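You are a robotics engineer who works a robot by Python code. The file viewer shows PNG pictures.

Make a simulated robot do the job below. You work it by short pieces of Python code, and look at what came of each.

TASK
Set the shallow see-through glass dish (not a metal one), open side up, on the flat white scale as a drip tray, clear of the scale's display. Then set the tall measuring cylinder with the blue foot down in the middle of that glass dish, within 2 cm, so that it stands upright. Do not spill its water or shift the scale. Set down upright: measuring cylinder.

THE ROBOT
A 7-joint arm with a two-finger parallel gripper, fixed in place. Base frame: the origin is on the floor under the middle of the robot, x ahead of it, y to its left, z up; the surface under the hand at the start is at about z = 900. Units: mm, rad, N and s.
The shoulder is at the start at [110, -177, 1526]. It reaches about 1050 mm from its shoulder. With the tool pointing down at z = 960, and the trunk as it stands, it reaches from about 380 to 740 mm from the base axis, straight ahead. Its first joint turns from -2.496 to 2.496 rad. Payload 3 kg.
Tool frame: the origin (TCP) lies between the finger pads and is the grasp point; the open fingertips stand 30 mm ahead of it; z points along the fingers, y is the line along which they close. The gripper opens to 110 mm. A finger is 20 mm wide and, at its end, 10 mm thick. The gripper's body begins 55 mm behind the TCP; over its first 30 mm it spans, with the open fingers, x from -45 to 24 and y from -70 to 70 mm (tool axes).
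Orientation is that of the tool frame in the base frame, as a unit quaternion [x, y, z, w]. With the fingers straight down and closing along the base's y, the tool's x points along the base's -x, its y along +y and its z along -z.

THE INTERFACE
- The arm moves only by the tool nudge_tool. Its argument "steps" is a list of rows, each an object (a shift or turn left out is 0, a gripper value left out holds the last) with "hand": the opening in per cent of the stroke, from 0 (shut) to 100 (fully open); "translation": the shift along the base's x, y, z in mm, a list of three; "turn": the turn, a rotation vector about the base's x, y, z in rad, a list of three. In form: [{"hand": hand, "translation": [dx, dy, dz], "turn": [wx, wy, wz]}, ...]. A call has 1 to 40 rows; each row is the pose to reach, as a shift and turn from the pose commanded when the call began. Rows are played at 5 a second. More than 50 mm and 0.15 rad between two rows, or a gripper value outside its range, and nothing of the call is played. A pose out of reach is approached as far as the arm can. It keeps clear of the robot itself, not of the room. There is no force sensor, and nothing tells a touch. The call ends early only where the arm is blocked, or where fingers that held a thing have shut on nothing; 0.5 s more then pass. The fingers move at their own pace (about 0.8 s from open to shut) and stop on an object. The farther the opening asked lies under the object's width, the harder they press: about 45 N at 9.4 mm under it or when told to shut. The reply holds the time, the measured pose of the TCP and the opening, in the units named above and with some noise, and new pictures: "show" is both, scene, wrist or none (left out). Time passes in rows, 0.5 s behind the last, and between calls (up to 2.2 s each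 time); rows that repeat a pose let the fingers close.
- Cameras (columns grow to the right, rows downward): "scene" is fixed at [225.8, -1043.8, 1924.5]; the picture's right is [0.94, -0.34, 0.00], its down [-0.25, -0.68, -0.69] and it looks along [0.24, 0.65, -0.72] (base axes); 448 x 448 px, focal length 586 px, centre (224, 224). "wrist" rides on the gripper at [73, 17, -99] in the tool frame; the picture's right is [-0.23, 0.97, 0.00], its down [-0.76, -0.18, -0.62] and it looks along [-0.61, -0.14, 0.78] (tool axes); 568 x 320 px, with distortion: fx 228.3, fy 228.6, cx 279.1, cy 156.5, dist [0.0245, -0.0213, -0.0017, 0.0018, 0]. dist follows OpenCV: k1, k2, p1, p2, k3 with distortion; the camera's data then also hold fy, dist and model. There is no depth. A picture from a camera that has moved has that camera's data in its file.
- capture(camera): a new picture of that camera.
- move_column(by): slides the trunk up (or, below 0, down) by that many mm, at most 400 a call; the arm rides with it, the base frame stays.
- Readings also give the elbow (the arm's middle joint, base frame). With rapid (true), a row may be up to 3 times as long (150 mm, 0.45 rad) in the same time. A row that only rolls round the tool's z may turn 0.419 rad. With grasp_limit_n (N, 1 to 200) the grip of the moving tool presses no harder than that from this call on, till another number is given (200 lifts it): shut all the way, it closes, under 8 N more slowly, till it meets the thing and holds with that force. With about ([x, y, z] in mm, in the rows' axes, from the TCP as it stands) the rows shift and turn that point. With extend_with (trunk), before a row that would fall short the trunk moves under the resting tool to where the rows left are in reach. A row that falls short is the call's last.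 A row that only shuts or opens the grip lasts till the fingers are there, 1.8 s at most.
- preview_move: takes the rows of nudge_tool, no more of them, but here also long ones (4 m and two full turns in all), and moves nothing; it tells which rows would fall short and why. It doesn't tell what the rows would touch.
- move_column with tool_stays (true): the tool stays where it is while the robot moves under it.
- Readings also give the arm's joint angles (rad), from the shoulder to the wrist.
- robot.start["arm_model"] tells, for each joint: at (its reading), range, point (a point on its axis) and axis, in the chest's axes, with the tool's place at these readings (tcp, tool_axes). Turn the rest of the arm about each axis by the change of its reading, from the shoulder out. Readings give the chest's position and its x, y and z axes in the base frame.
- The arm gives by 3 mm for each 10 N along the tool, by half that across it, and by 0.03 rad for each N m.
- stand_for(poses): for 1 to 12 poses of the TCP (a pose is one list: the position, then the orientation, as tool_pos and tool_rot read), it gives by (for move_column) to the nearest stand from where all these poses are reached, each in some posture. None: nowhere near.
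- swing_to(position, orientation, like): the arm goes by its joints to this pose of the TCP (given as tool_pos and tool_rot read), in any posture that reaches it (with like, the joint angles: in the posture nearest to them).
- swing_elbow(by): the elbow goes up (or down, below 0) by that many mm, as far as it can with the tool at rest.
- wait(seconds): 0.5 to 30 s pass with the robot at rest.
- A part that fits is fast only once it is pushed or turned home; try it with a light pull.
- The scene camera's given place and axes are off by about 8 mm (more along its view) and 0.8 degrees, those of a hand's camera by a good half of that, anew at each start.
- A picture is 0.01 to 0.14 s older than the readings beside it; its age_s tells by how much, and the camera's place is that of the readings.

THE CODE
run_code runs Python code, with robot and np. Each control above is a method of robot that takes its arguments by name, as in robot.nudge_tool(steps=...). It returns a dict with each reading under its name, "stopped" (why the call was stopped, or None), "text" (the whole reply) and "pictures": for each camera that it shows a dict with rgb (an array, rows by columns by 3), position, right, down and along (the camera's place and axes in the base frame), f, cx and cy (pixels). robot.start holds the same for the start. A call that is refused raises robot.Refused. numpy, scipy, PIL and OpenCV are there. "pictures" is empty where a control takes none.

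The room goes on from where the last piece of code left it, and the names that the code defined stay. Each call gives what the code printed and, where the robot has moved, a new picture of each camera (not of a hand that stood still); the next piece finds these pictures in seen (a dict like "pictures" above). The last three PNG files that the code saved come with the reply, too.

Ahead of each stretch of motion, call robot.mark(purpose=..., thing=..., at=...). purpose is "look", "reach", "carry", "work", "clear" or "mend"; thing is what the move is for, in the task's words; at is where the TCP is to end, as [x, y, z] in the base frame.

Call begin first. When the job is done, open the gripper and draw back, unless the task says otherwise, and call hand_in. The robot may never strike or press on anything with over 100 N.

Request:
begin()

```text
The code runs in /workdir/runs/start0.
time_s: 0.0
tool_pos: [761.0, 39.2, 1148.5]
tool_rot: [0.0, 1.0, 0.0, -0.001]
grip_width: 110.4
joint angles: [0.045, 0.574, -0.251, -0.002, 0.073, -0.565, 0.463]
elbow: [562.2, -55.4, 1411.7]
trunk travel left (down, up): [-833.0, 57.0]
chest position: [3.0, -1.2, 1440.4]
chest axes: [[1.0, -0.0002, -0.0025], [0.0002, 1.0, 0.0008], [0.0025, -0.0008, 1.0]]
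at 0 s; pictures: scene, wrist
```

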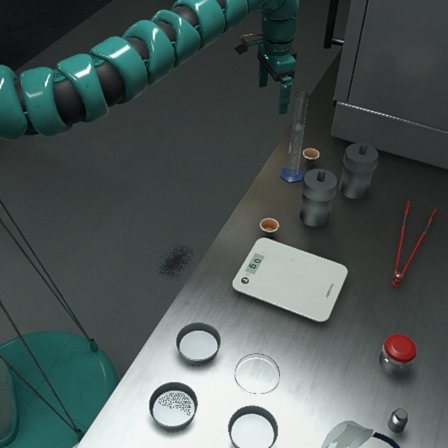

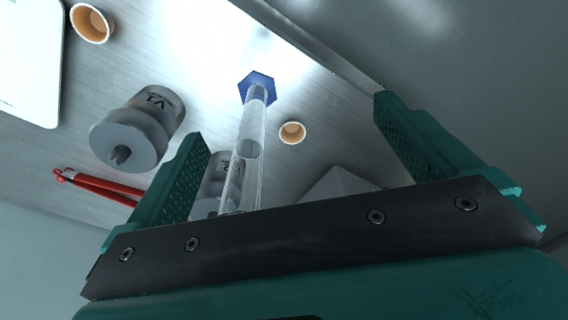

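```python
from PIL import Image
import cv2
s=robot.start
for k,v in s.items():
    if k!='pictures': print(k,v)
for c,p in s['pictures'].items():
    print(c,{k:v for k,v in p.items() if k!='rgb'})
def sv(rgb,name,box=None,k=3):
    im=Image.fromarray(np.asarray(rgb).astype(np.uint8))
    if box: im=im.crop(box)
    im.resize((int(im.width*k),int(im.height*k)),Image.BICUBIC).save(name)
sv(s['pictures']['scene']['rgb'],'a.png',k=3)
sv(s['pictures']['wrist']['rgb'],'b.png',k=3)
```

```text
stopped None
text time_s: 0.0
tool_pos: [761.0, 39.2, 1148.5]
tool_rot: [0.0, 1.0, 0.0, -0.001]
grip_width: 110.4
joint angles: [0.045, 0.574, -0.251, -0.002, 0.073, -0.565, 0.463]
elbow: [562.2, -55.4, 1411.7]
trunk travel left (down, up): [-833.0, 57.0]
chest position: [3.0, -1.2, 1440.4]
chest axes: [[1.0, -0.0002, -0.0025], [0.0002, 1.0, 0.0008], [0.0025, -0.0008, 1.0]]
time_s 0.0
tool_pos [761.0, 39.2, 1148.5]
tool_rot [0.0, 1.0, 0.0, -0.001]
grip_width 110.4
joint angles [0.045, 0.574, -0.251, -0.002, 0.073, -0.565, 0.463]
elbow [562.2, -55.4, 1411.7]
trunk travel left (down, up) [-833.0, 57.0]
chest position [3.0, -1.2, 1440.4]
chest axes [[1.0, -0.0002, -0.0025], [0.0002, 1.0, 0.0008], [0.0025, -0.0008, 1.0]]
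arm_model {'at': [0.04573, 0.57404, -0.25168, -0.00105, 0.07243, -0.56618, 0.46216], 'range': [[-2.46091, 2.46091], [-0.41888, 0.64577], [-0.62832, 0.62832], [-0.29671, 0.64577], [-2.86234, 2.86234], [-0.68068, 0.68068], [-3.00197, 3.00197]], 'point': [[106.2, -176.0, 85.5], [201.3, -180.5, -80.7], [328.7, -170.0, -61.1], [559.9, -54.8, -26.6], [617.7, -25.9, -18.1], [754.5, 42.0, -92.8], [754.7, 41.9, -152.8]], 'axis': [[0.0025, -0.0008, -1.0], [-0.1369, -2.9969, 0.002], [0.3058, -0.0153, -1.9764], [1.7443, -3.5873, 0.2976], [0.8874, 0.4423, 0.1299], [1.3372, -2.6855, 0.0078], [0.0033, -0.0012, -1.0]], 'slides': [False, False, False, False, False, False, False], 'tcp': [755.1, 41.7, -287.8], 'tool_axes': [[-1.0, 0.0002, -0.0033], [0.0002, 1.0, -0.0012], [0.0033, -0.0012, -1.0]]}
scene {'position': array([  225.8, -1043.8,  1924.5]), 'right': array([ 0.9392, -0.3433,  0.    ]), 'down': array([-0.2471, -0.6759, -0.6943]), 'along': array([ 0.2384,  0.6521, -0.7197]), 'f': 586.5, 'cx': 224.0, 'cy': 224.0, 'age_s': 0.052}
wrist {'position': array([ 686.6,   56.7, 1247.7]), 'right': array([ 2.261e-01,  9.742e-01, -3.000e-04]), 'down': array([ 0.7626, -0.1767,  0.6223]), 'along': array([ 0.6061, -0.141 , -0.7828]), 'f': 228.3, 'cx': 279.1, 'cy': 156.5, 'fy': 228.6, 'dist': array([ 0.0245, -0.0213, -0.0017,  0.0018,  0.    ]), 'model': 'radial', 'age_s': 0.032}
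at 0 s; pictures: a.png, b.png
```

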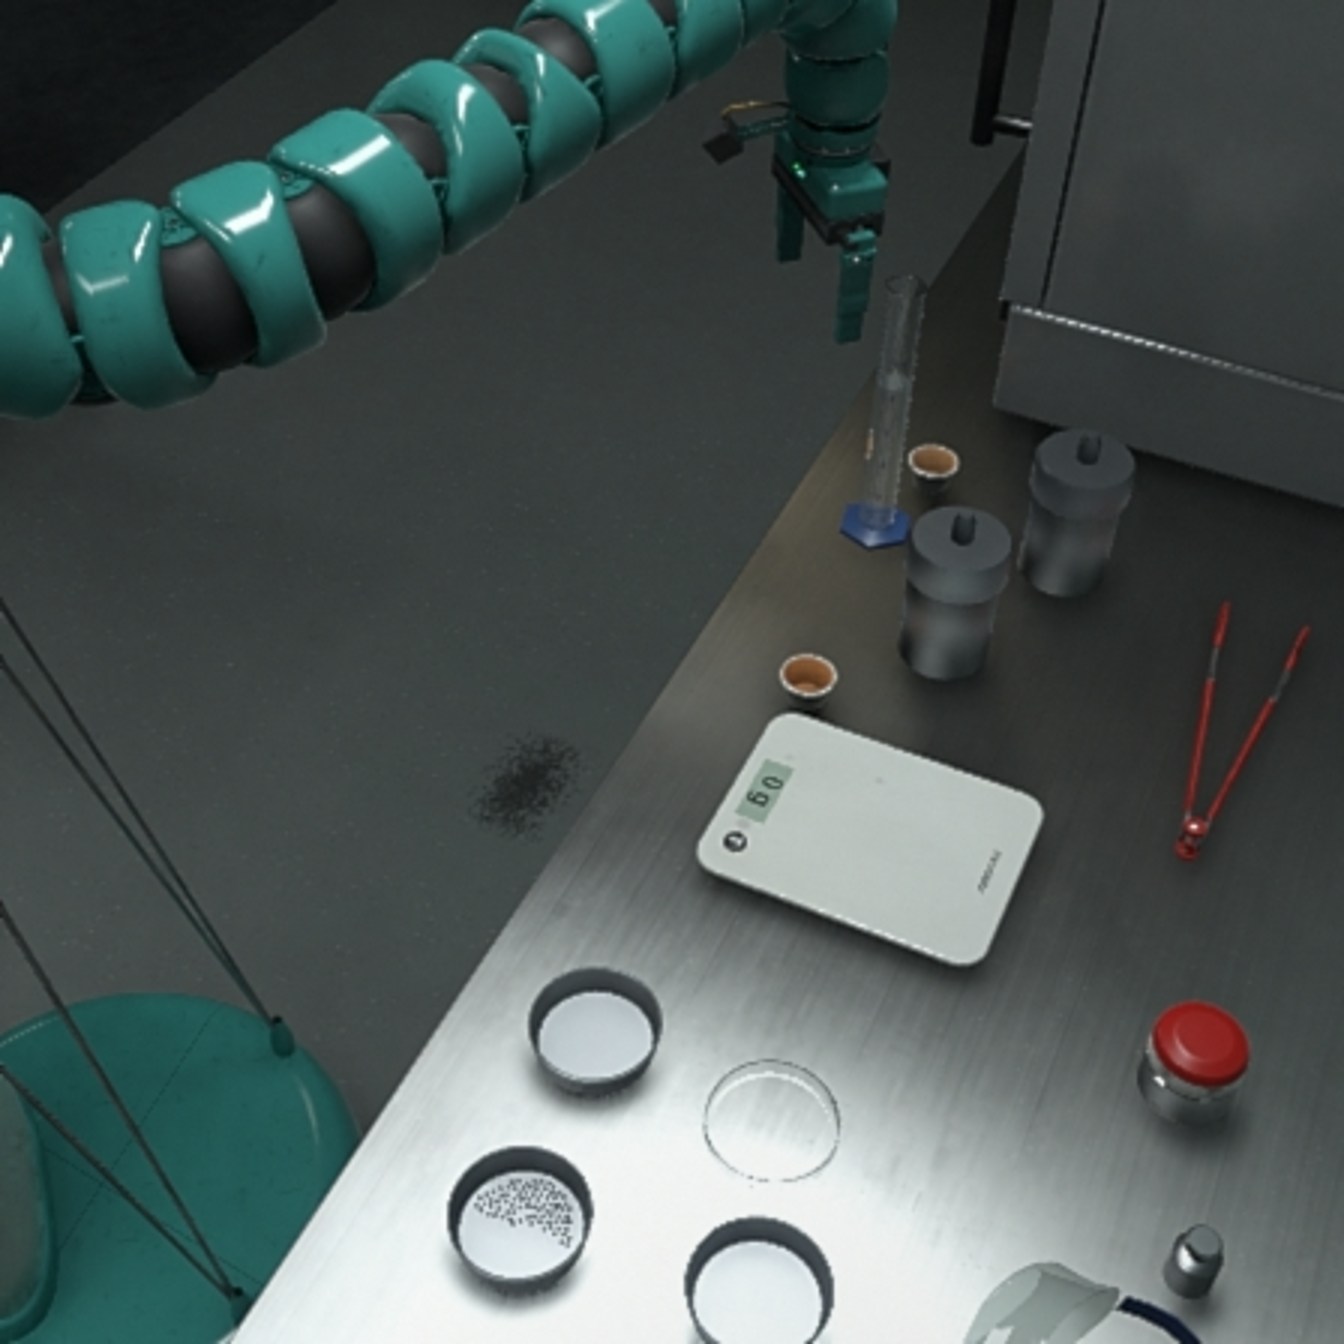

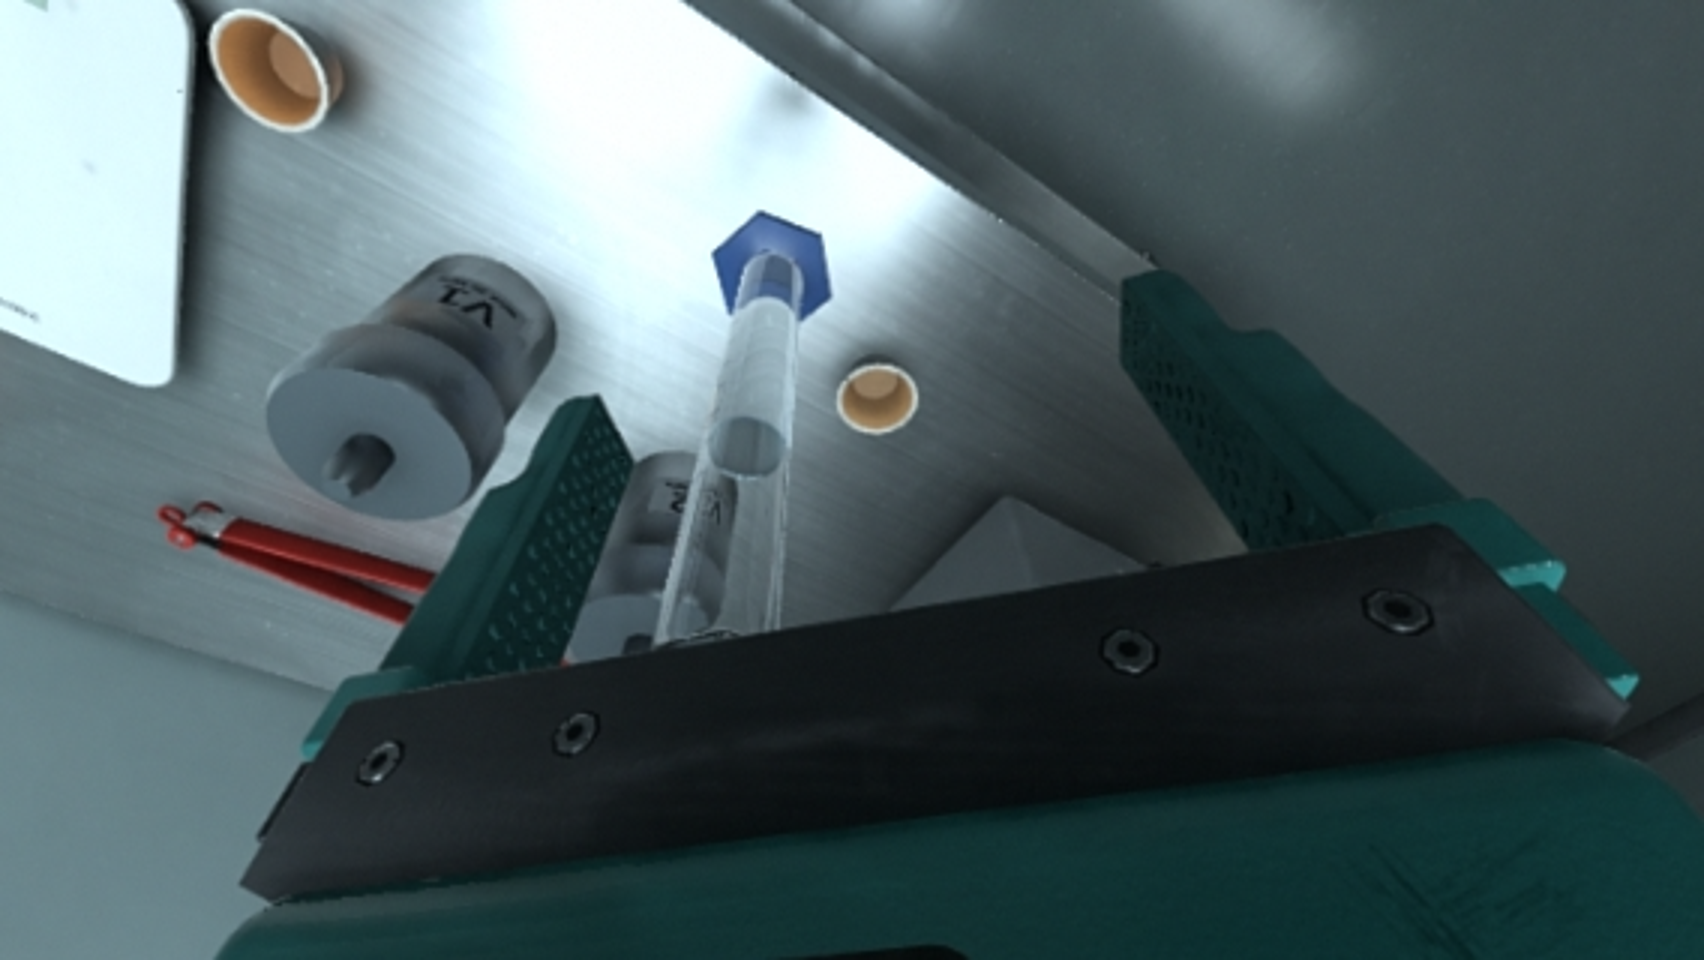

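```python
from scipy.spatial.transform import Rotation as R
from scipy.optimize import least_squares
def avg(cam,n=8):
    ps=[robot.capture(camera=cam)['pictures'][cam] for _ in range(n)]
    p=dict(ps[-1]); p['rgb']=np.mean([q['rgb'].astype(float) for q in ps],0)
    for k in ['position','right','down','along']: p[k]=np.mean([q[k] for q in ps],0)
    return p
def ray(p,u,v):
    if 'dist' in p:
        K=np.array([[p['f'],0,p['cx']],[0,p['fy'],p['cy']],[0,0,1]])
        x,y=cv2.undistortPoints(np.array([[[u,v]]],float),K,np.array(p['dist']))[0,0]
    else: x=(u-p['cx'])/p['f']; y=(v-p['cy'])/p['f']
    d=x*p['right']+y*p['down']+p['along']; return d/np.linalg.norm(d)
def onz(p,u,v,z):
    d=ray(p,u,v); return p['position']+d*(z-p['position'][2])/d[2]
def proj(p,X):
    X=np.atleast_2d(X)-p['position']
    c=np.stack([X@p['right'],X@p['down'],X@p['along']],1)
    x=c[:,0]/c[:,2]; y=c[:,1]/c[:,2]
    if 'dist' in p:
        k1,k2,p1,p2,k3=p['dist']; r2=x*x+y*y; f=1+k1*r2+k2*r2*r2
        x,y=x*f+2*p1*x*y+p2*(r2+2*x*x), y*f+p1*(r2+2*y*y)+2*p2*x*y
    return np.stack([x*p['f']+p['cx'],y*p.get('fy',p['f'])+p['cy']],1)
def tri(obs):
    A=np.zeros((3,3));b=np.zeros(3)
    for p,u,v in obs:
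        d=ray(p,u,v);M=np.eye(3)-np.outer(d,d);A+=M;b+=M@p['position']
    X=np.linalg.solve(A,b)
    return X,[np.linalg.norm(np.cross(X-p['position'],ray(p,u,v))) for p,u,v in obs]
np.set_printoptions(precision=3,suppress=True)
S0=avg('scene');W0=avg('wrist')
for n,a,b in [('foot',(876,525),(772,272)),('cup1',(808,675),(270,70)),('cup2',(933,461),(877,398)),('lid',(961,540),(370,443)),('water',(895,381),(746,446)),('scale spot',(879,781),(88,166)),('tong',(1188,848),(177,527))]:
    print(n,tri([(S0,a[0]/3,a[1]/3),(W0,b[0]/3,b[1]/3)]))
for n,a in [('dish',(771,1122)),('m1',(595,1040)),('m2',(520,1225)),('m3',(757,1295)),('sc',(870,838))]:
    print(n,onz(S0,a[0]/3,a[1]/3,905))
sv(S0['rgb'],'a.png',(215,335,305,410),12)
sv(S0['rgb'],'b.png',(250,70,390,240),7)
sv(S0['rgb'],'c.png',(220,220,360,335),8)
```

```text
foot (array([806.9  ,  -7.04 , 901.313]), [np.float64(10.796177638316362), np.float64(10.796177638316305)])
cup1 (array([ 668.926, -178.299,  923.76 ]), [np.float64(11.70345483832319), np.float64(11.7034548383231)])
cup2 (array([877.687,  32.13 , 926.778]), [np.float64(11.200173900300712), np.float64(11.20017390030043)])
lid (array([ 794.962, -163.299, 1019.736]), [np.float64(10.138668157390915), np.float64(10.13866815739103)])
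water (array([ 807.095,   -4.757, 1056.807]), [np.float64(8.292735281983346), np.float64(8.29273528198313)])
scale spot (array([ 679.441, -292.378,  918.202]), [np.float64(12.84186031194488), np.float64(12.84186031194473)])
tong (array([ 869.336, -422.136,  919.858]), [np.float64(17.726815854838627), np.float64(17.726815854838787)])
dish [ 484.914 -521.229  905.   ]
m1 [ 397.444 -424.072  905.   ]
m2 [ 312.327 -533.649  905.   ]
m3 [ 433.049 -625.463  905.   ]
sc [ 642.294 -330.075  905.   ]
at 0 s; pictures: a.png, b.png, c.png
```

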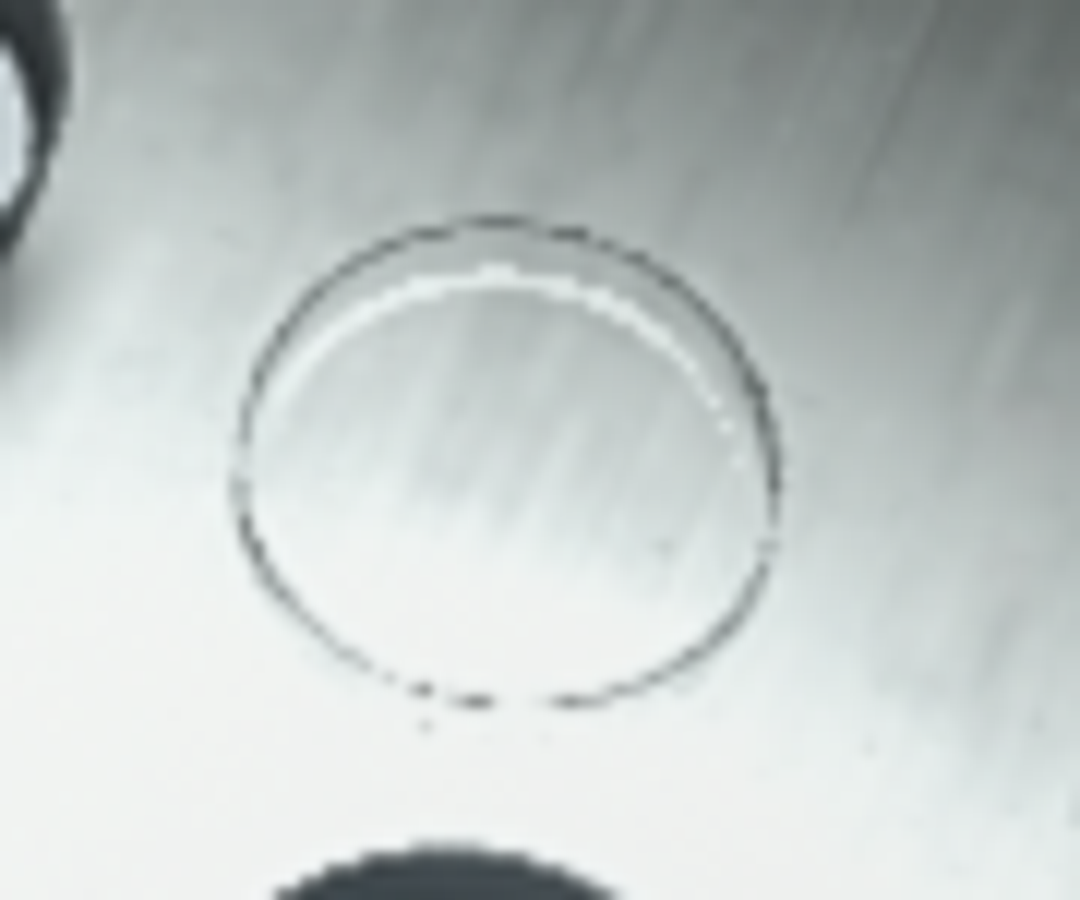

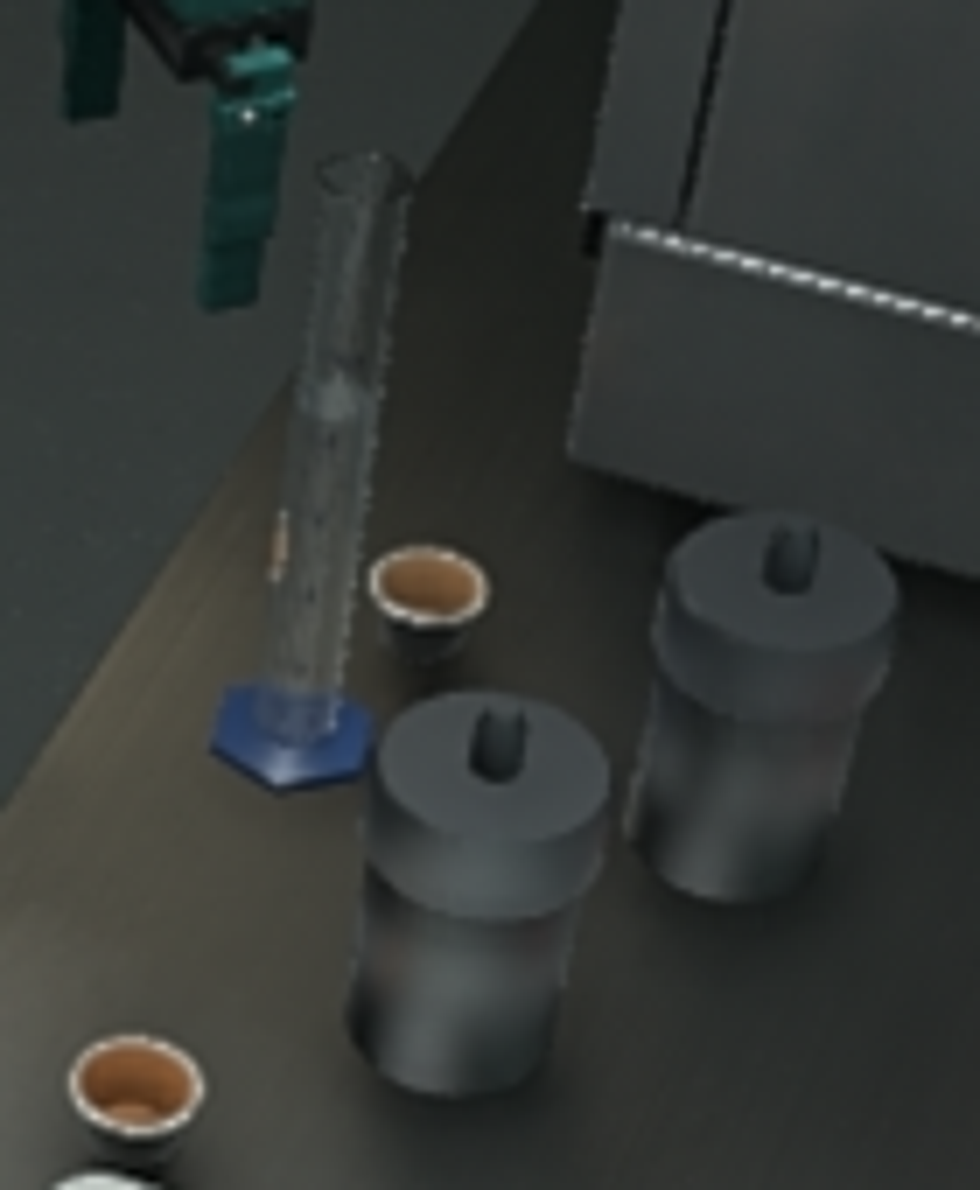

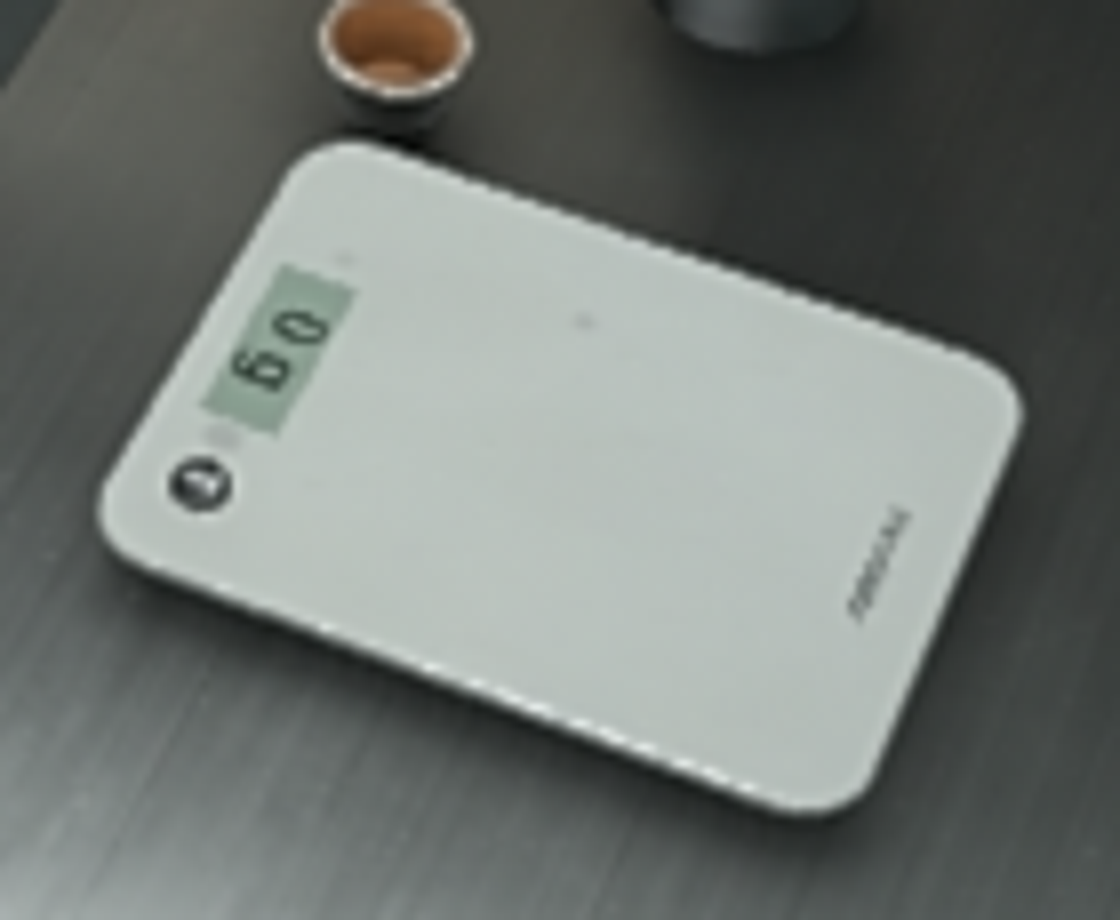

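```python
Q0=R.from_quat([0,1,0,0])
def Qy(deg): return R.from_euler('z',deg,degrees=True)*Q0
def pose(p,deg): return list(map(float,p))+list(map(float,Qy(deg).as_quat()))
print(robot.stand_for(poses=[pose([485,-521,930],-75),pose([485,-521,1030],-75),pose([660,-345,950],-45),pose([807,-7,1110],0),pose([807,-7,1210],0),pose([660,-345,1130],-45),pose([660,-345,1240],-45)]))
for p in [pose([485,-521,930],-75),pose([660,-345,950],-45),pose([807,-7,1110],0),pose([807,-7,1210],0),pose([660,-345,1130],-45),pose([660,-345,1240],-45)]:
    print(p[:3],robot.stand_for(poses=[p])['text'])
def draw(p,pts,name,box=None,k=3,col=(255,0,0),r=2):
    from PIL import ImageDraw
    im=Image.fromarray(np.asarray(p['rgb']).astype(np.uint8))
    if box is None: box=(0,0,im.width,im.height)
    im=im.crop(box); im=im.resize((int(im.width*k),int(im.height*k)),Image.BICUBIC)
    d=ImageDraw.Draw(im)
    for u,v in proj(p,pts):
        x=(u-box[0])*k;y=(v-box[1])*k; d.ellipse([x-r,y-r,x+r,y+r],fill=col)
    im.save(name)
tips=np.array([[x,y,30] for x in(-10,10) for y in(-65,-55,55,65)])
T0=np.array(s['tool_pos']);R0=R.from_quat(s['tool_rot'])
draw(S0,T0+R0.apply(tips),'a.png',(230,30,320,130),10,r=4)
draw(W0,T0+R0.apply(tips),'b.png',(160,60,440,190),6,r=4)
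```

```text
{'stopped': None, 'text': 'by: None', 'by': None, 'pictures': {}}
[485.0, -521.0, 930.0] by: 0.0
[660.0, -345.0, 950.0] by: 0.0
[807.0, -7.0, 1110.0] by: None
[807.0, -7.0, 1210.0] by: None
[660.0, -345.0, 1130.0] by: None
[660.0, -345.0, 1240.0] by: None
at 0 s; pictures: scene, wrist, a.png, b.png
```

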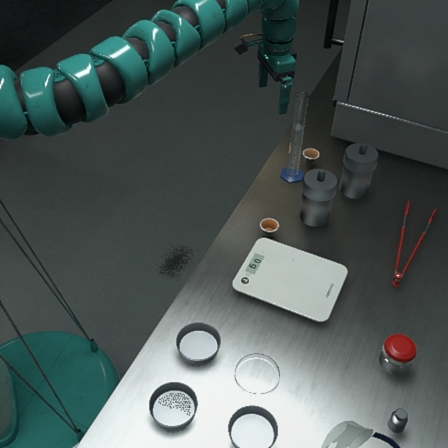

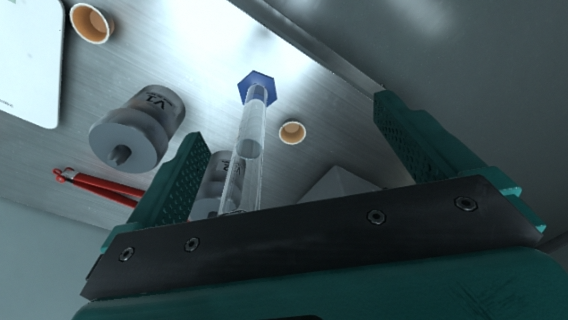

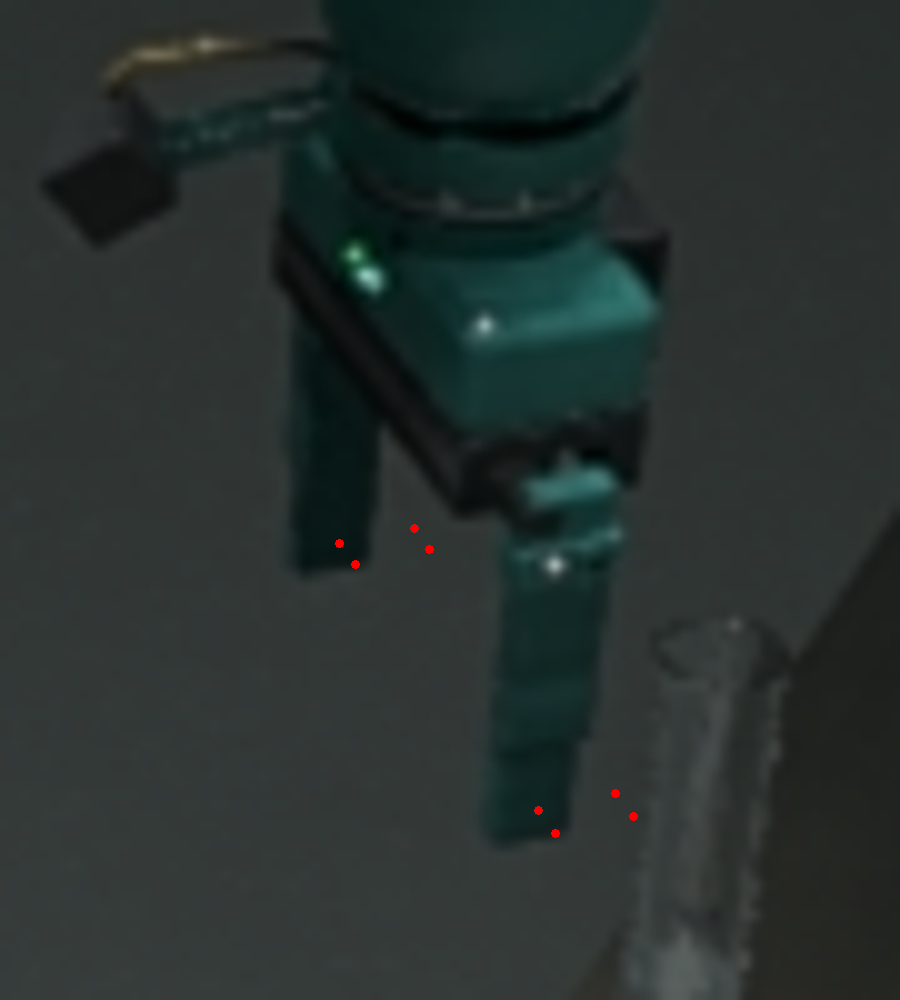

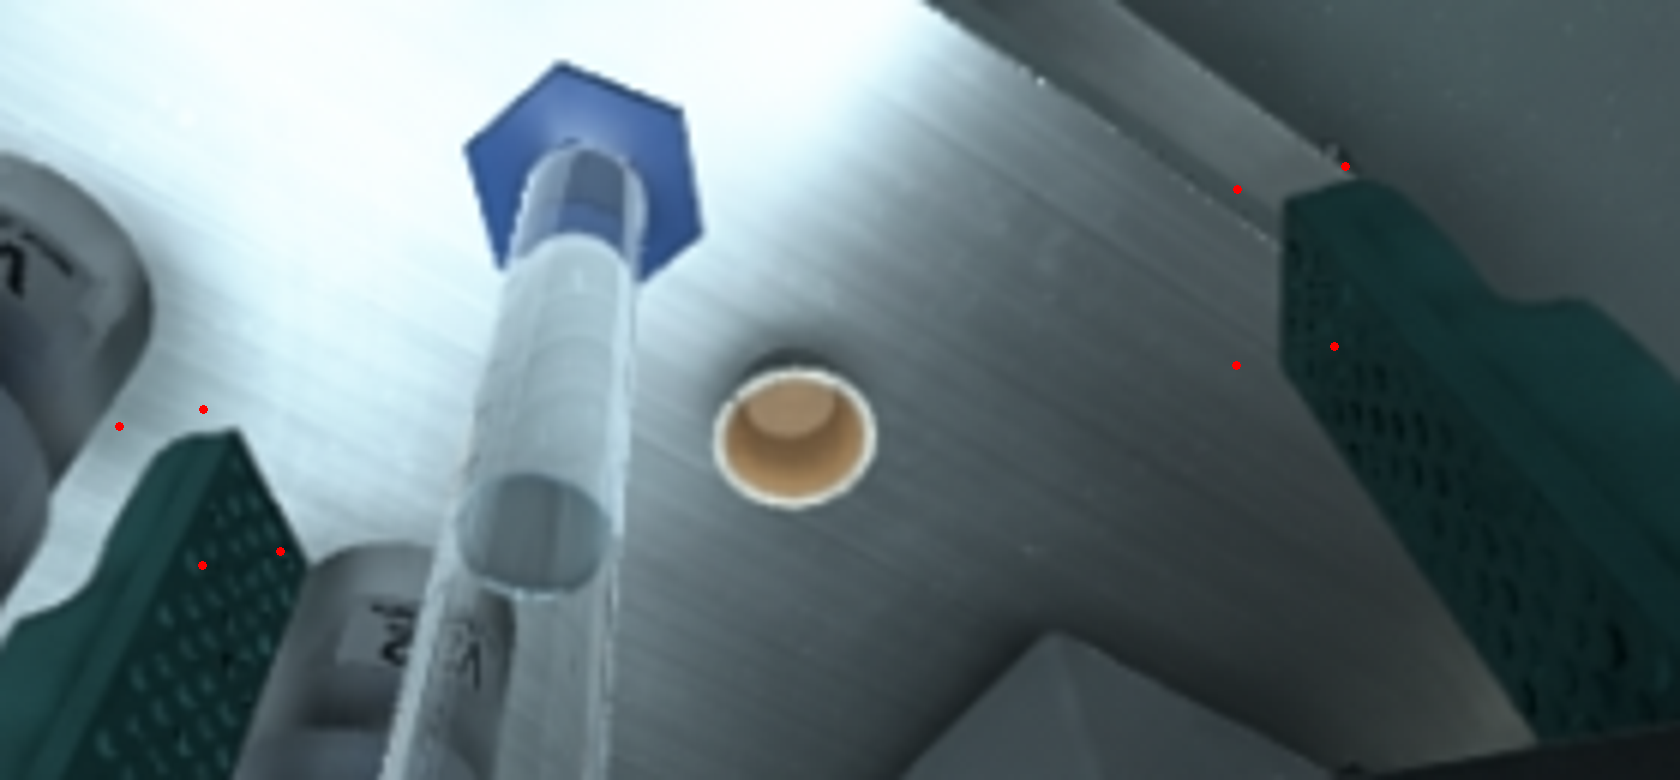

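```python
import time
am=s['arm_model']
def fk(q,chest=np.array([3,-1.2,1440.4]),all=False):
    Rm=np.eye(3);t=np.zeros(3);P=[]
    for i in range(7):
        p=np.array(am['point'][i]);P.append(Rm@p+t+chest)
        r=R.from_rotvec(np.array(am['axis'][i])*(q[i]-am['at'][i])).as_matrix()
        t=t+Rm@(p-r@p);Rm=Rm@r
    X=Rm@np.array(am['tcp'])+t+chest
    if all: return np.array(P+[X])
    return X,R.from_matrix(Rm@np.array(am['tool_axes']).T)
lo,hi=np.array(am['range']).T
def Qt(yaw,tilt,roll=0): # tilt: 0 down, 90 level, pointing to azimuth yaw
    return R.from_euler('z',yaw,degrees=True)*R.from_euler('y',-tilt,degrees=True)*Q0*R.from_euler('z',roll,degrees=True)
def pose(p,Q): return list(map(float,p))+list(map(float,Q.as_quat()))
t0=time.time()
for name,xy,yaws in [('cyl',[807,-7],[-30,0,15]),('scale',[660,-345],[-45,-15,10])]:
  for tilt,z in [(20,1120),(35,1110),(45,1100),(60,1090),(75,1080),(90,1070)]:
    print(name,tilt,[(yaw,robot.stand_for(poses=[pose(xy+[z],Qt(yaw,tilt)),pose(xy+[z+80],Qt(yaw,tilt))])['by']) for yaw in yaws],time.time()-t0)
```

```text
cyl 20 [(-30, -100.0), (0, 0.0), (15, 0.0)] 0.41760897636413574
cyl 35 [(-30, 0.0), (0, 0.0), (15, 0.0)] 0.8076186180114746
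cyl 45 [(-30, 0.0), (0, 0.0), (15, 0.0)] 1.1964681148529053
cyl 60 [(-30, 0.0), (0, 0.0), (15, 0.0)] 1.577751874923706
cyl 75 [(-30, -100.0), (0, 0.0), (15, 0.0)] 1.9333562850952148
cyl 90 [(-30, -100.0), (0, -100.0), (15, 0.0)] 2.295485019683838
scale 20 [(-45, None), (-15, None), (10, None)] 2.6658198833465576
scale 35 [(-45, 0.0), (-15, 0.0), (10, 0.0)] 3.0002830028533936
scale 45 [(-45, 0.0), (-15, 0.0), (10, 0.0)] 3.339860200881958
scale 60 [(-45, 0.0), (-15, 0.0), (10, 0.0)] 3.869455337524414
scale 75 [(-45, 0.0), (-15, 0.0), (10, 0.0)] 4.195833683013916
scale 90 [(-45, 0.0), (-15, 0.0), (10, 0.0)] 4.568732261657715
at 0 s; pictures: scene, wrist
```

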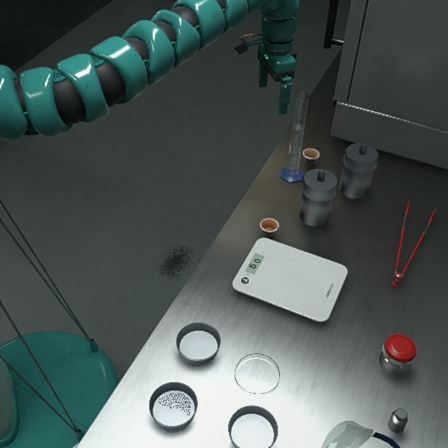

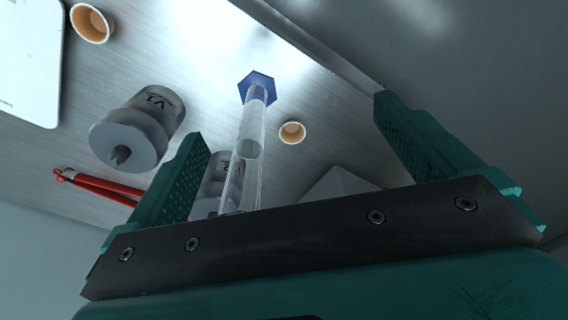

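```python
from scipy.interpolate import CubicSpline, PchipInterpolator
CP=np.array(s['tool_pos'],float);CQ=R.from_quat(s['tool_rot'])   # commanded pose
def mkrows(wps,P=None,Q=None,v=38,w=0.11,hand=None,nmin=3):
    P=CP if P is None else np.array(P,float);Q=CQ if Q is None else Q
    X=np.array([np.zeros(6)]+[np.r_[np.array(p,float)-P,(q*Q.inv()).as_rotvec()] for p,q in wps])
    def ln(X): 
        D=np.diff(X,axis=0);return np.maximum(np.linalg.norm(D[:,:3],axis=1)/v,np.linalg.norm(D[:,3:],axis=1)/w)
    t=np.r_[0,np.cumsum(ln(X))]
    f=PchipInterpolator(t,X);tt=np.linspace(0,t[-1],600);Y=f(tt);L=np.r_[0,np.cumsum(ln(Y))]
    n=max(nmin,int(np.ceil(L[-1]+2)))
    sp=np.ones(n);
    for i,a in enumerate([0.3,0.7]):
        sp[i]=min(sp[i],a);sp[-1-i]=min(sp[-1-i],a)
    u=np.cumsum(sp)/sp.sum()
    Z=f(np.interp(u*L[-1],L,tt))
    rows=[{'translation':[float(a) for a in z[:3]],'turn':[float(a) for a in z[3:]]} for z in Z]
    if hand is not None:
        for r,uu in zip(rows,u): r['hand']=float(hand(uu) if callable(hand) else hand)
    return rows
wps=[([700,-60,1148],Qt(-12,0)),([600,-270,1110],Qt(-42,0)),([485,-521,1030],Qt(-75,0))]
rows=mkrows(wps);print(len(rows))
print(robot.preview_move(steps=rows))
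```

```text
19
{'stopped': None, 'text': 'would fall short: row 5, 6, 7, 8, 9, 10, 11, 12, 13, 14, 15, 16, 17, 18, 19 (row 5: joint 3, 6 at its end (1 is at the shoulder); short by 38.0 mm and 0.07 rad; the last pose is in reach with the trunk moved by 50.0 mm; with extend_with the robot looks for a place from which the rows are in reach)', 'would fall short': 'row 5, 6, 7, 8, 9, 10, 11, 12, 13, 14, 15, 16, 17, 18, 19 (row 5: joint 3, 6 at its end (1 is at the shoulder); short by 38.0 mm and 0.07 rad; the last pose is in reach with the trunk moved by 50.0 mm; with extend_with the robot looks for a place from which the rows are in reach)', 'pictures': {}}
at 0 s; pictures: scene, wrist
```

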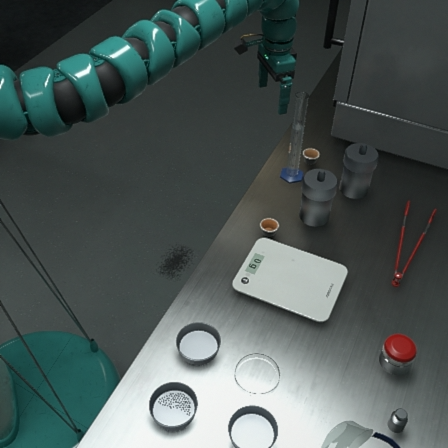

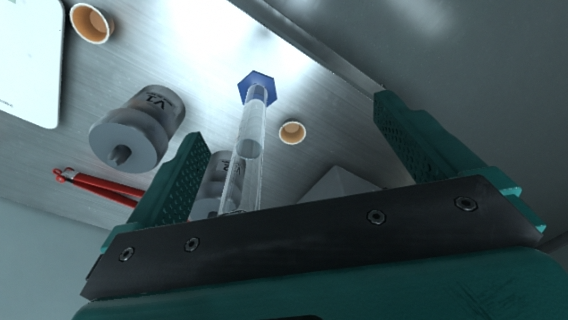

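```python
def ik(p,Q,q0,dz=0,reg=0.02):
    ch=np.array([3,-1.2,1440.4+dz])
    def res(q):
        X,Rq=fk(q,ch);return np.r_[X-p,300*(Rq*Q.inv()).as_rotvec(),reg*(q-q0)]
    r=least_squares(res,np.clip(q0,lo+1e-4,hi-1e-4),bounds=(lo,hi),max_nfev=40)
    return r.x,np.linalg.norm(r.fun[:6])
q0=np.array(am['at'])
t0=time.time()
rs=[450,500,550,600,650,700]
print('   ',rs)
for tilt in [0,15]:
  print('tilt',tilt)
  for z in [1150,1100,1050,1020,990,960,930]:
    print(z,[round(ik(np.array([109+r,-177,z]),Qt(0,tilt),q0+np.array([.3,0,0,0,0,0,-.3]))[1],1) for r in rs])
print(time.time()-t0)
for p,Q in [([485,-521,930],Qt(-75,0)),([485,-521,990],Qt(-75,0)),([660,-345,950],Qt(-50,0)),([660,-345,990],Qt(-50,0))]:
    print(p,ik(np.array(p),Q,q0+np.array([.8,0,0,0,0,0,0])))
```

```text
[450, 500, 550, 600, 650, 700]
tilt 0
1150 [np.float64(103.5), np.float64(66.2), np.float64(27.1), np.float64(0.0), np.float64(0.0), np.float64(0.0)]
1100 [np.float64(56.6), np.float64(42.7), np.float64(8.3), np.float64(0.0), np.float64(0.0), np.float64(0.0)]
1050 [np.float64(18.5), np.float64(0.0), np.float64(0.0), np.float64(0.0), np.float64(0.0), np.float64(0.0)]
1020 [np.float64(0.0), np.float64(0.0), np.float64(0.0), np.float64(0.0), np.float64(0.0), np.float64(4.3)]
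990 [np.float64(0.0), np.float64(0.0), np.float64(0.0), np.float64(0.0), np.float64(0.0), np.float64(10.8)]
960 [np.float64(0.0), np.float64(0.0), np.float64(0.0), np.float64(0.0), np.float64(0.0), np.float64(18.5)]
930 [np.float64(0.0), np.float64(0.0), np.float64(0.0), np.float64(0.0), np.float64(0.0), np.float64(27.4)]
tilt 15
1150 [np.float64(121.6), np.float64(106.5), np.float64(68.4), np.float64(28.5), np.float64(0.0), np.float64(0.0)]
1100 [np.float64(81.6), np.float64(54.4), np.float64(41.8), np.float64(7.0), np.float64(0.0), np.float64(0.0)]
1050 [np.float64(40.7), np.float64(14.2), np.float64(0.0), np.float64(0.0), np.float64(0.0), np.float64(0.0)]
1020 [np.float64(25.4), np.float64(0.0), np.float64(0.0), np.float64(0.0), np.float64(0.0), np.float64(0.0)]
990 [np.float64(14.4), np.float64(0.0), np.float64(0.0), np.float64(0.0), np.float64(0.0), np.float64(0.0)]
960 [np.float64(15.9), np.float64(0.0), np.float64(0.0), np.float64(0.0), np.float64(0.0), np.float64(0.0)]
930 [np.float64(26.9), np.float64(3.1), np.float64(0.0), np.float64(0.0), np.float64(0.0), np.float64(0.0)]
3.3963069915771484
[485, -521, 930] (array([ 1.136,  0.511, -0.312, -0.23 , -0.038, -0.208,  0.827]), np.float64(0.0007246989540440985))
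[485, -521, 990] (array([ 1.166,  0.571, -0.345, -0.259,  0.147, -0.218,  0.712]), np.float64(5.698877675577012e-05))
[660, -345, 950] (array([ 0.883,  0.486, -0.425, -0.107, -0.096, -0.358,  0.883]), np.float64(0.00021898030296956246))
[660, -345, 990] (array([ 0.788,  0.541, -0.37 , -0.155,  0.042, -0.331,  0.801]), np.float64(0.0002700091018409988))
at 0 s; pictures: none, as the robot has not moved
```

```python
wps=[([730,-60,1138],Qt(-12,0)),([692,-210,1092],Qt(-29,0)),([595,-385,1040],Qt(-53,0))]
rows=mkrows(wps);print(len(rows))
print(robot.preview_move(steps=rows)['text'])
r2=mkrows(wps+[([485,-521,1000],Qt(-75,0)),([485,-521,930],Qt(-75,0))])
print(robot.preview_move(steps=r2)['text'])
for r in rows[:7]:
    p=CP+r['translation'];Q=R.from_rotvec(r['turn'])*CQ
    pts=p+Q.apply([[x,y,0] for x in(-12,12) for y in(-70,-55,55,70)])
    print(p,np.min(np.linalg.norm(pts[:,:2]-[803,-5],axis=1)))
```

```text
15
would fall short: row 7, 8, 9, 10, 11, 12, 13, 14, 15 (row 7: joint 3, 6 at its end (1 is at the shoulder); short by 23.0 mm and 0.035 rad; the last pose is in reach with the trunk moved by 50.0 mm; with extend_with the robot looks for a place from which the rows are in reach)
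would fall short: row 7, 8, 9, 10, 11, 12, 13, 14, 15, 16, 17, 18, 19, 20, 21, 22 (row 7: joint 3, 6 at its end (1 is at the shoulder); short by 26.0 mm and 0.052 rad; another posture of the arm reaches the last pose; with extend_with the robot looks for a place from which the rows are in reach)
[ 757.544   28.836 1148.085] 40.76845892753379
[ 749.631    4.649 1146.338] 64.74964876075526
[ 738.808  -29.918 1142.36 ] 52.224230333599586
[ 728.734  -64.565 1137.259] 47.761162521001275
[ 720.163  -99.06  1129.297] 59.7786968789199
[ 712.573 -133.039 1118.547] 86.29065619028185
[ 704.734 -166.583 1106.658] 118.18805052244197
at 0 s; pictures: scene, wrist
```

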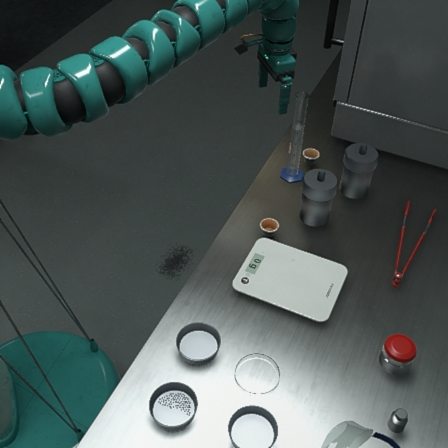

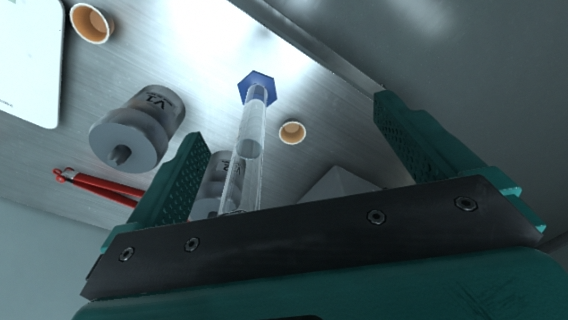

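```python
cands={
'A':[([715,-35,1110],Qt(-12,0)),([672,-190,1050],Qt(-29,0)),([590,-385,1020],Qt(-53,0))],
'B':[([712,-30,1100],Qt(-12,0)),([665,-190,1030],Qt(-29,0)),([585,-385,1005],Qt(-53,0))],
'C':[([712,-35,1115],Qt(-12,-4)),([660,-200,1065],Qt(-29,-8)),([575,-385,1030],Qt(-53,-5))],
}
for k,wps in cands.items():
    r2=mkrows(wps+[([485,-521,985],Qt(-75,0)),([485,-521,930],Qt(-75,0))])
    print(k,len(r2),robot.preview_move(steps=r2)['text'])
```

```text
A 21 would fall short: row 6, 7, 8, 9, 10, 11, 12, 13, 14, 15, 16, 17, 18, 19, 20, 21 (row 6: joint 3, 6 at its end (1 is at the shoulder); short by 28.0 mm and 0.052 rad; another posture of the arm reaches the last pose; with extend_with the robot looks for a place from which the rows are in reach)
B 21 every row is in reach
C 21 would fall short: row 7, 8, 9, 10, 11, 12, 13, 14, 15, 16, 17, 18, 19, 20, 21 (row 7: joint 2, 3 at its end (1 is at the shoulder); short by 24.0 mm and 0.035 rad; another posture of the arm reaches the last pose; with extend_with the robot looks for a place from which the rows are in reach)
at 0 s; pictures: scene, wrist
```

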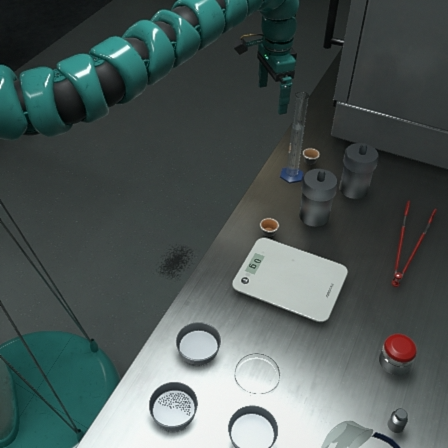

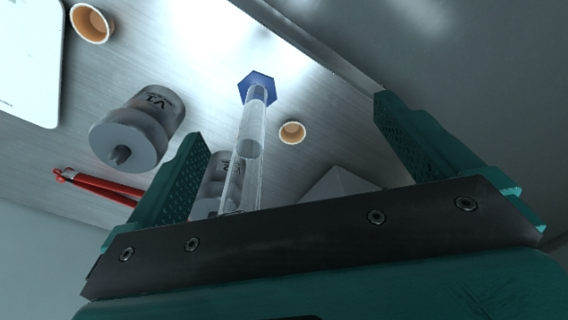

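```python
def readpose(n=6):
    rs=[robot.capture(camera='wrist') for _ in range(n)]
    return np.mean([r['tool_pos'] for r in rs],0),R.from_quat([r['tool_rot'] for r in rs]).mean(),np.mean([r['grip_width'] for r in rs])
print(robot.capture(camera='wrist').keys())
def corr(p,d):
    M=np.stack([p['right'],p['down'],p['along']],1);U,_,Vt=np.linalg.svd(M);M=U@Vt
    q=dict(p);q['position']=p['position']+M@d[:3];M2=M@R.from_rotvec(d[3:6]).as_matrix()
    q['right'],q['down'],q['along']=M2.T;return q
V={'S0':S0,'W0':W0}
def z_(uv,box,k): return (box[0]+uv[0]/k,box[1]+uv[1]/k)
bS=(250,70);bW=(160,60);bC=(220,220)
OBS={
 'cup1':{'S0':z_((137,1087),bS,7),'W0':(271/3,70/3)},
 'cup2':{'S0':z_((429,585),bS,7),'W0':z_((795,436),bW,6)},
 'water':{'S0':z_((340,397),bS,7),'W0':z_((534,533),bW,6)},
 'spot':{'S0':z_((584,322),bC,8),'W0':(88/3,166/3)},
 'footc':{'S0':z_((282,787),bS,7),'W0':z_((466,149),bW,6)},
 'footd':{'S0':z_((211,743),bS,7),'W0':z_((561,65),bW,6)},
 'lid':{'S0':z_((493,767),bS,7),'W0':(373/3,445/3)},
}
KN=[]
for X,uv in [((9.5,-55.2,30),(236,429)),((-9.5,-55.2,30),(309,563)),((9.5,55.2,30),(1284,203)),((-9.5,55.2,30),(1282,366))]:
    KN.append(('W0',T0+R0.apply(X),z_(uv,bW,6),0.8))
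for X,uv in [((9.5,55.2,30),(301,577)),((-9.5,55.2,30),(369,566)),((9.5,-64,30),(499,847)),((-9.5,-64,30),(570,833))]:
    KN.append(('S0',T0+R0.apply(X),z_(uv,(230,30),10),0.7))
def BA(verbose=True):
    global dS,dW,PT,C
    names=list(OBS)
    x0=np.r_[np.zeros(12),np.concatenate([tri([(V[v],*uv) for v,uv in OBS[n].items()])[0] for n in names])]
    def res(x):
        C={k:corr(p,x[:6] if k[0]=='S' else x[6:12]) for k,p in V.items()}
        r=[x[:6]/[6,6,10,.01,.01,.01],x[6:12]/[3.5,3.5,5,.006,.006,.006]]
        for i,n in enumerate(names):
            for v,uv in OBS[n].items(): r.append((proj(C[v],x[12+3*i:15+3*i])[0]-uv)/(0.5 if v[0]=='S' else 0.8))
        for v,X,uv,sg in KN: r.append((proj(C[v],X)[0]-uv)/sg)
        return np.concatenate(r)
    o=least_squares(res,x0,x_scale=np.r_[[1,1,1,.001,.001,.001]*2,np.ones(len(x0)-12)],loss='soft_l1',f_scale=2)
    x=o.x;dS=x[:6];dW=x[6:12];sd=np.sqrt(np.diag(np.linalg.inv(o.jac.T@o.jac)))
    C={k:corr(p,dS if k[0]=='S' else dW) for k,p in V.items()}
    PT={n:x[12+3*i:15+3*i] for i,n in enumerate(names)}
    print(dS,dW,o.cost)
    if verbose:
        for i,n in enumerate(names): print(n,PT[n].round(1),sd[12+3*i:15+3*i].round(1),{v:(proj(C[v],PT[n])[0]-uv).round(1).tolist() for v,uv in OBS[n].items()})
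        print([(v,(proj(C[v],X)[0]-uv).round(1).tolist()) for v,X,uv,sg in KN])
BA()
```

```text
dict_keys(['stopped', 'text', 'taken', 'pictures'])
[ 1.71  -0.191  3.207  0.001  0.013 -0.019] [-3.468 -0.574  1.155  0.006 -0.004  0.006] 6.179086020876159
cup1 [ 676.3 -182.2  926.4] [1.7 1.9 2.4] {'S0': [0.0, -0.0], 'W0': [0.0, -0.0]}
cup2 [886.5  27.9 927.4] [2.3 1.7 3. ] {'S0': [0.0, -0.0], 'W0': [-0.0, -0.1]}
water [ 814.2   -9.1 1057.7] [1.4 0.9 1.8] {'S0': [-0.5, 0.3], 'W0': [0.1, 0.6]}
spot [ 686.5 -295.5  921.5] [2.  2.5 2.6] {'S0': [0.3, -0.1], 'W0': [-0.0, -0.4]}
footc [797.5 -38.3 905.2] [1.8 1.5 2.8] {'S0': [0.1, -0.0], 'W0': [-0.0, -0.1]}
footd [782.4  -8.2 906.3] [1.7 1.5 2.9] {'S0': [0.3, -0.1], 'W0': [-0.0, -0.4]}
lid [ 802.  -167.2 1022.4] [1.5 1.7 1.8] {'S0': [-0.1, 0.1], 'W0': [0.0, 0.2]}
[('W0', [0.2, -0.1]), ('W0', [-0.0, -0.0]), ('W0', [-0.0, -0.3]), ('W0', [-0.3, 0.5]), ('S0', [0.0, -0.1]), ('S0', [0.3, -0.3]), ('S0', [-0.4, 0.0]), ('S0', [-0.1, -0.0])]
at 0 s; pictures: none, as the robot has not moved
```

```python
def fitcirc(P):
    P=np.array(P)[:,:2];A=np.c_[2*P,np.ones(len(P))];c=np.linalg.lstsq(A,(P**2).sum(1),rcond=None)[0]
    r=np.sqrt(c[2]+c[0]**2+c[1]**2);return c[:2],r,np.std(np.linalg.norm(P-c[:2],axis=1))
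rimS=[z_(u,(215,335),12) for u in [(500,221),(400,243),(320,297),(262,385),(238,485),(258,555),(345,655),(475,701),(575,701),(690,660),(750,590),(775,480),(760,405),(700,310),(580,236)]]
c,r,e=fitcirc([onz(C['S0'],*u,915) for u in rimS]);print(c,r,e)
def go(wps,hand=None,v=38,w=0.11,extra=[],**kw):
    global CP,CQ,last
    rows=mkrows(wps,v=v,w=w,hand=hand)
    for h in extra: rows.append(dict(rows[-1],hand=h))
    pv=robot.preview_move(steps=rows)['text']
    if 'every row' not in pv: print('NOT RUN',pv);return None
    last=robot.nudge_tool(steps=rows,**kw)
    CP=np.array(wps[-1][0],float);CQ=wps[-1][1]
    print(last['text'],'\nstopped',last['stopped'],'\nerr',np.array(last['tool_pos'])-CP,(R.from_quat(last['tool_rot'])*CQ.inv()).as_rotvec())
    return last
robot.mark(purpose='reach',thing='glass dish',at=[float(c[0]),float(c[1]),933])
go([([712,-30,1100],Qt(-12,0)),([665,-190,1030],Qt(-29,0)),([585,-395,1005],Qt(-55,0))])
V['W1']=avg('wrist');V['S1']=avg('scene')
sv(V['W1']['rgb'],'a.png',k=3);sv(V['S1']['rgb'],'b.png',k=3)
```

```text
[ 505.012 -529.49 ] 42.96522647188849 0.7680241141789357
time_s: 5.2
tool_pos: [586.6, -394.5, 1003.4]
tool_rot: [0.457, 0.889, 0.0, -0.015]
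grip_width: 110.4
joint angles: [1.141, 0.663, -0.649, -0.271, 0.641, -0.248, 0.571]
elbow: [472.4, -347.9, 1416.1]
joints allow a turn about the tool's z of: [0.0, 0.0]
trunk travel left (down, up): [-893.0, -3.0]
chest position: [2.7, -2.8, 1499.4]
chest axes: [[1.0, -0.0001, -0.0018], [0.0001, 1.0, 0.0024], [0.0018, -0.0024, 1.0]] 
stopped None 
err [ 1.6  0.5 -1.6] [0.014 0.027 0.01 ]
at 5 s; pictures: scene, wrist, a.png, b.png
```

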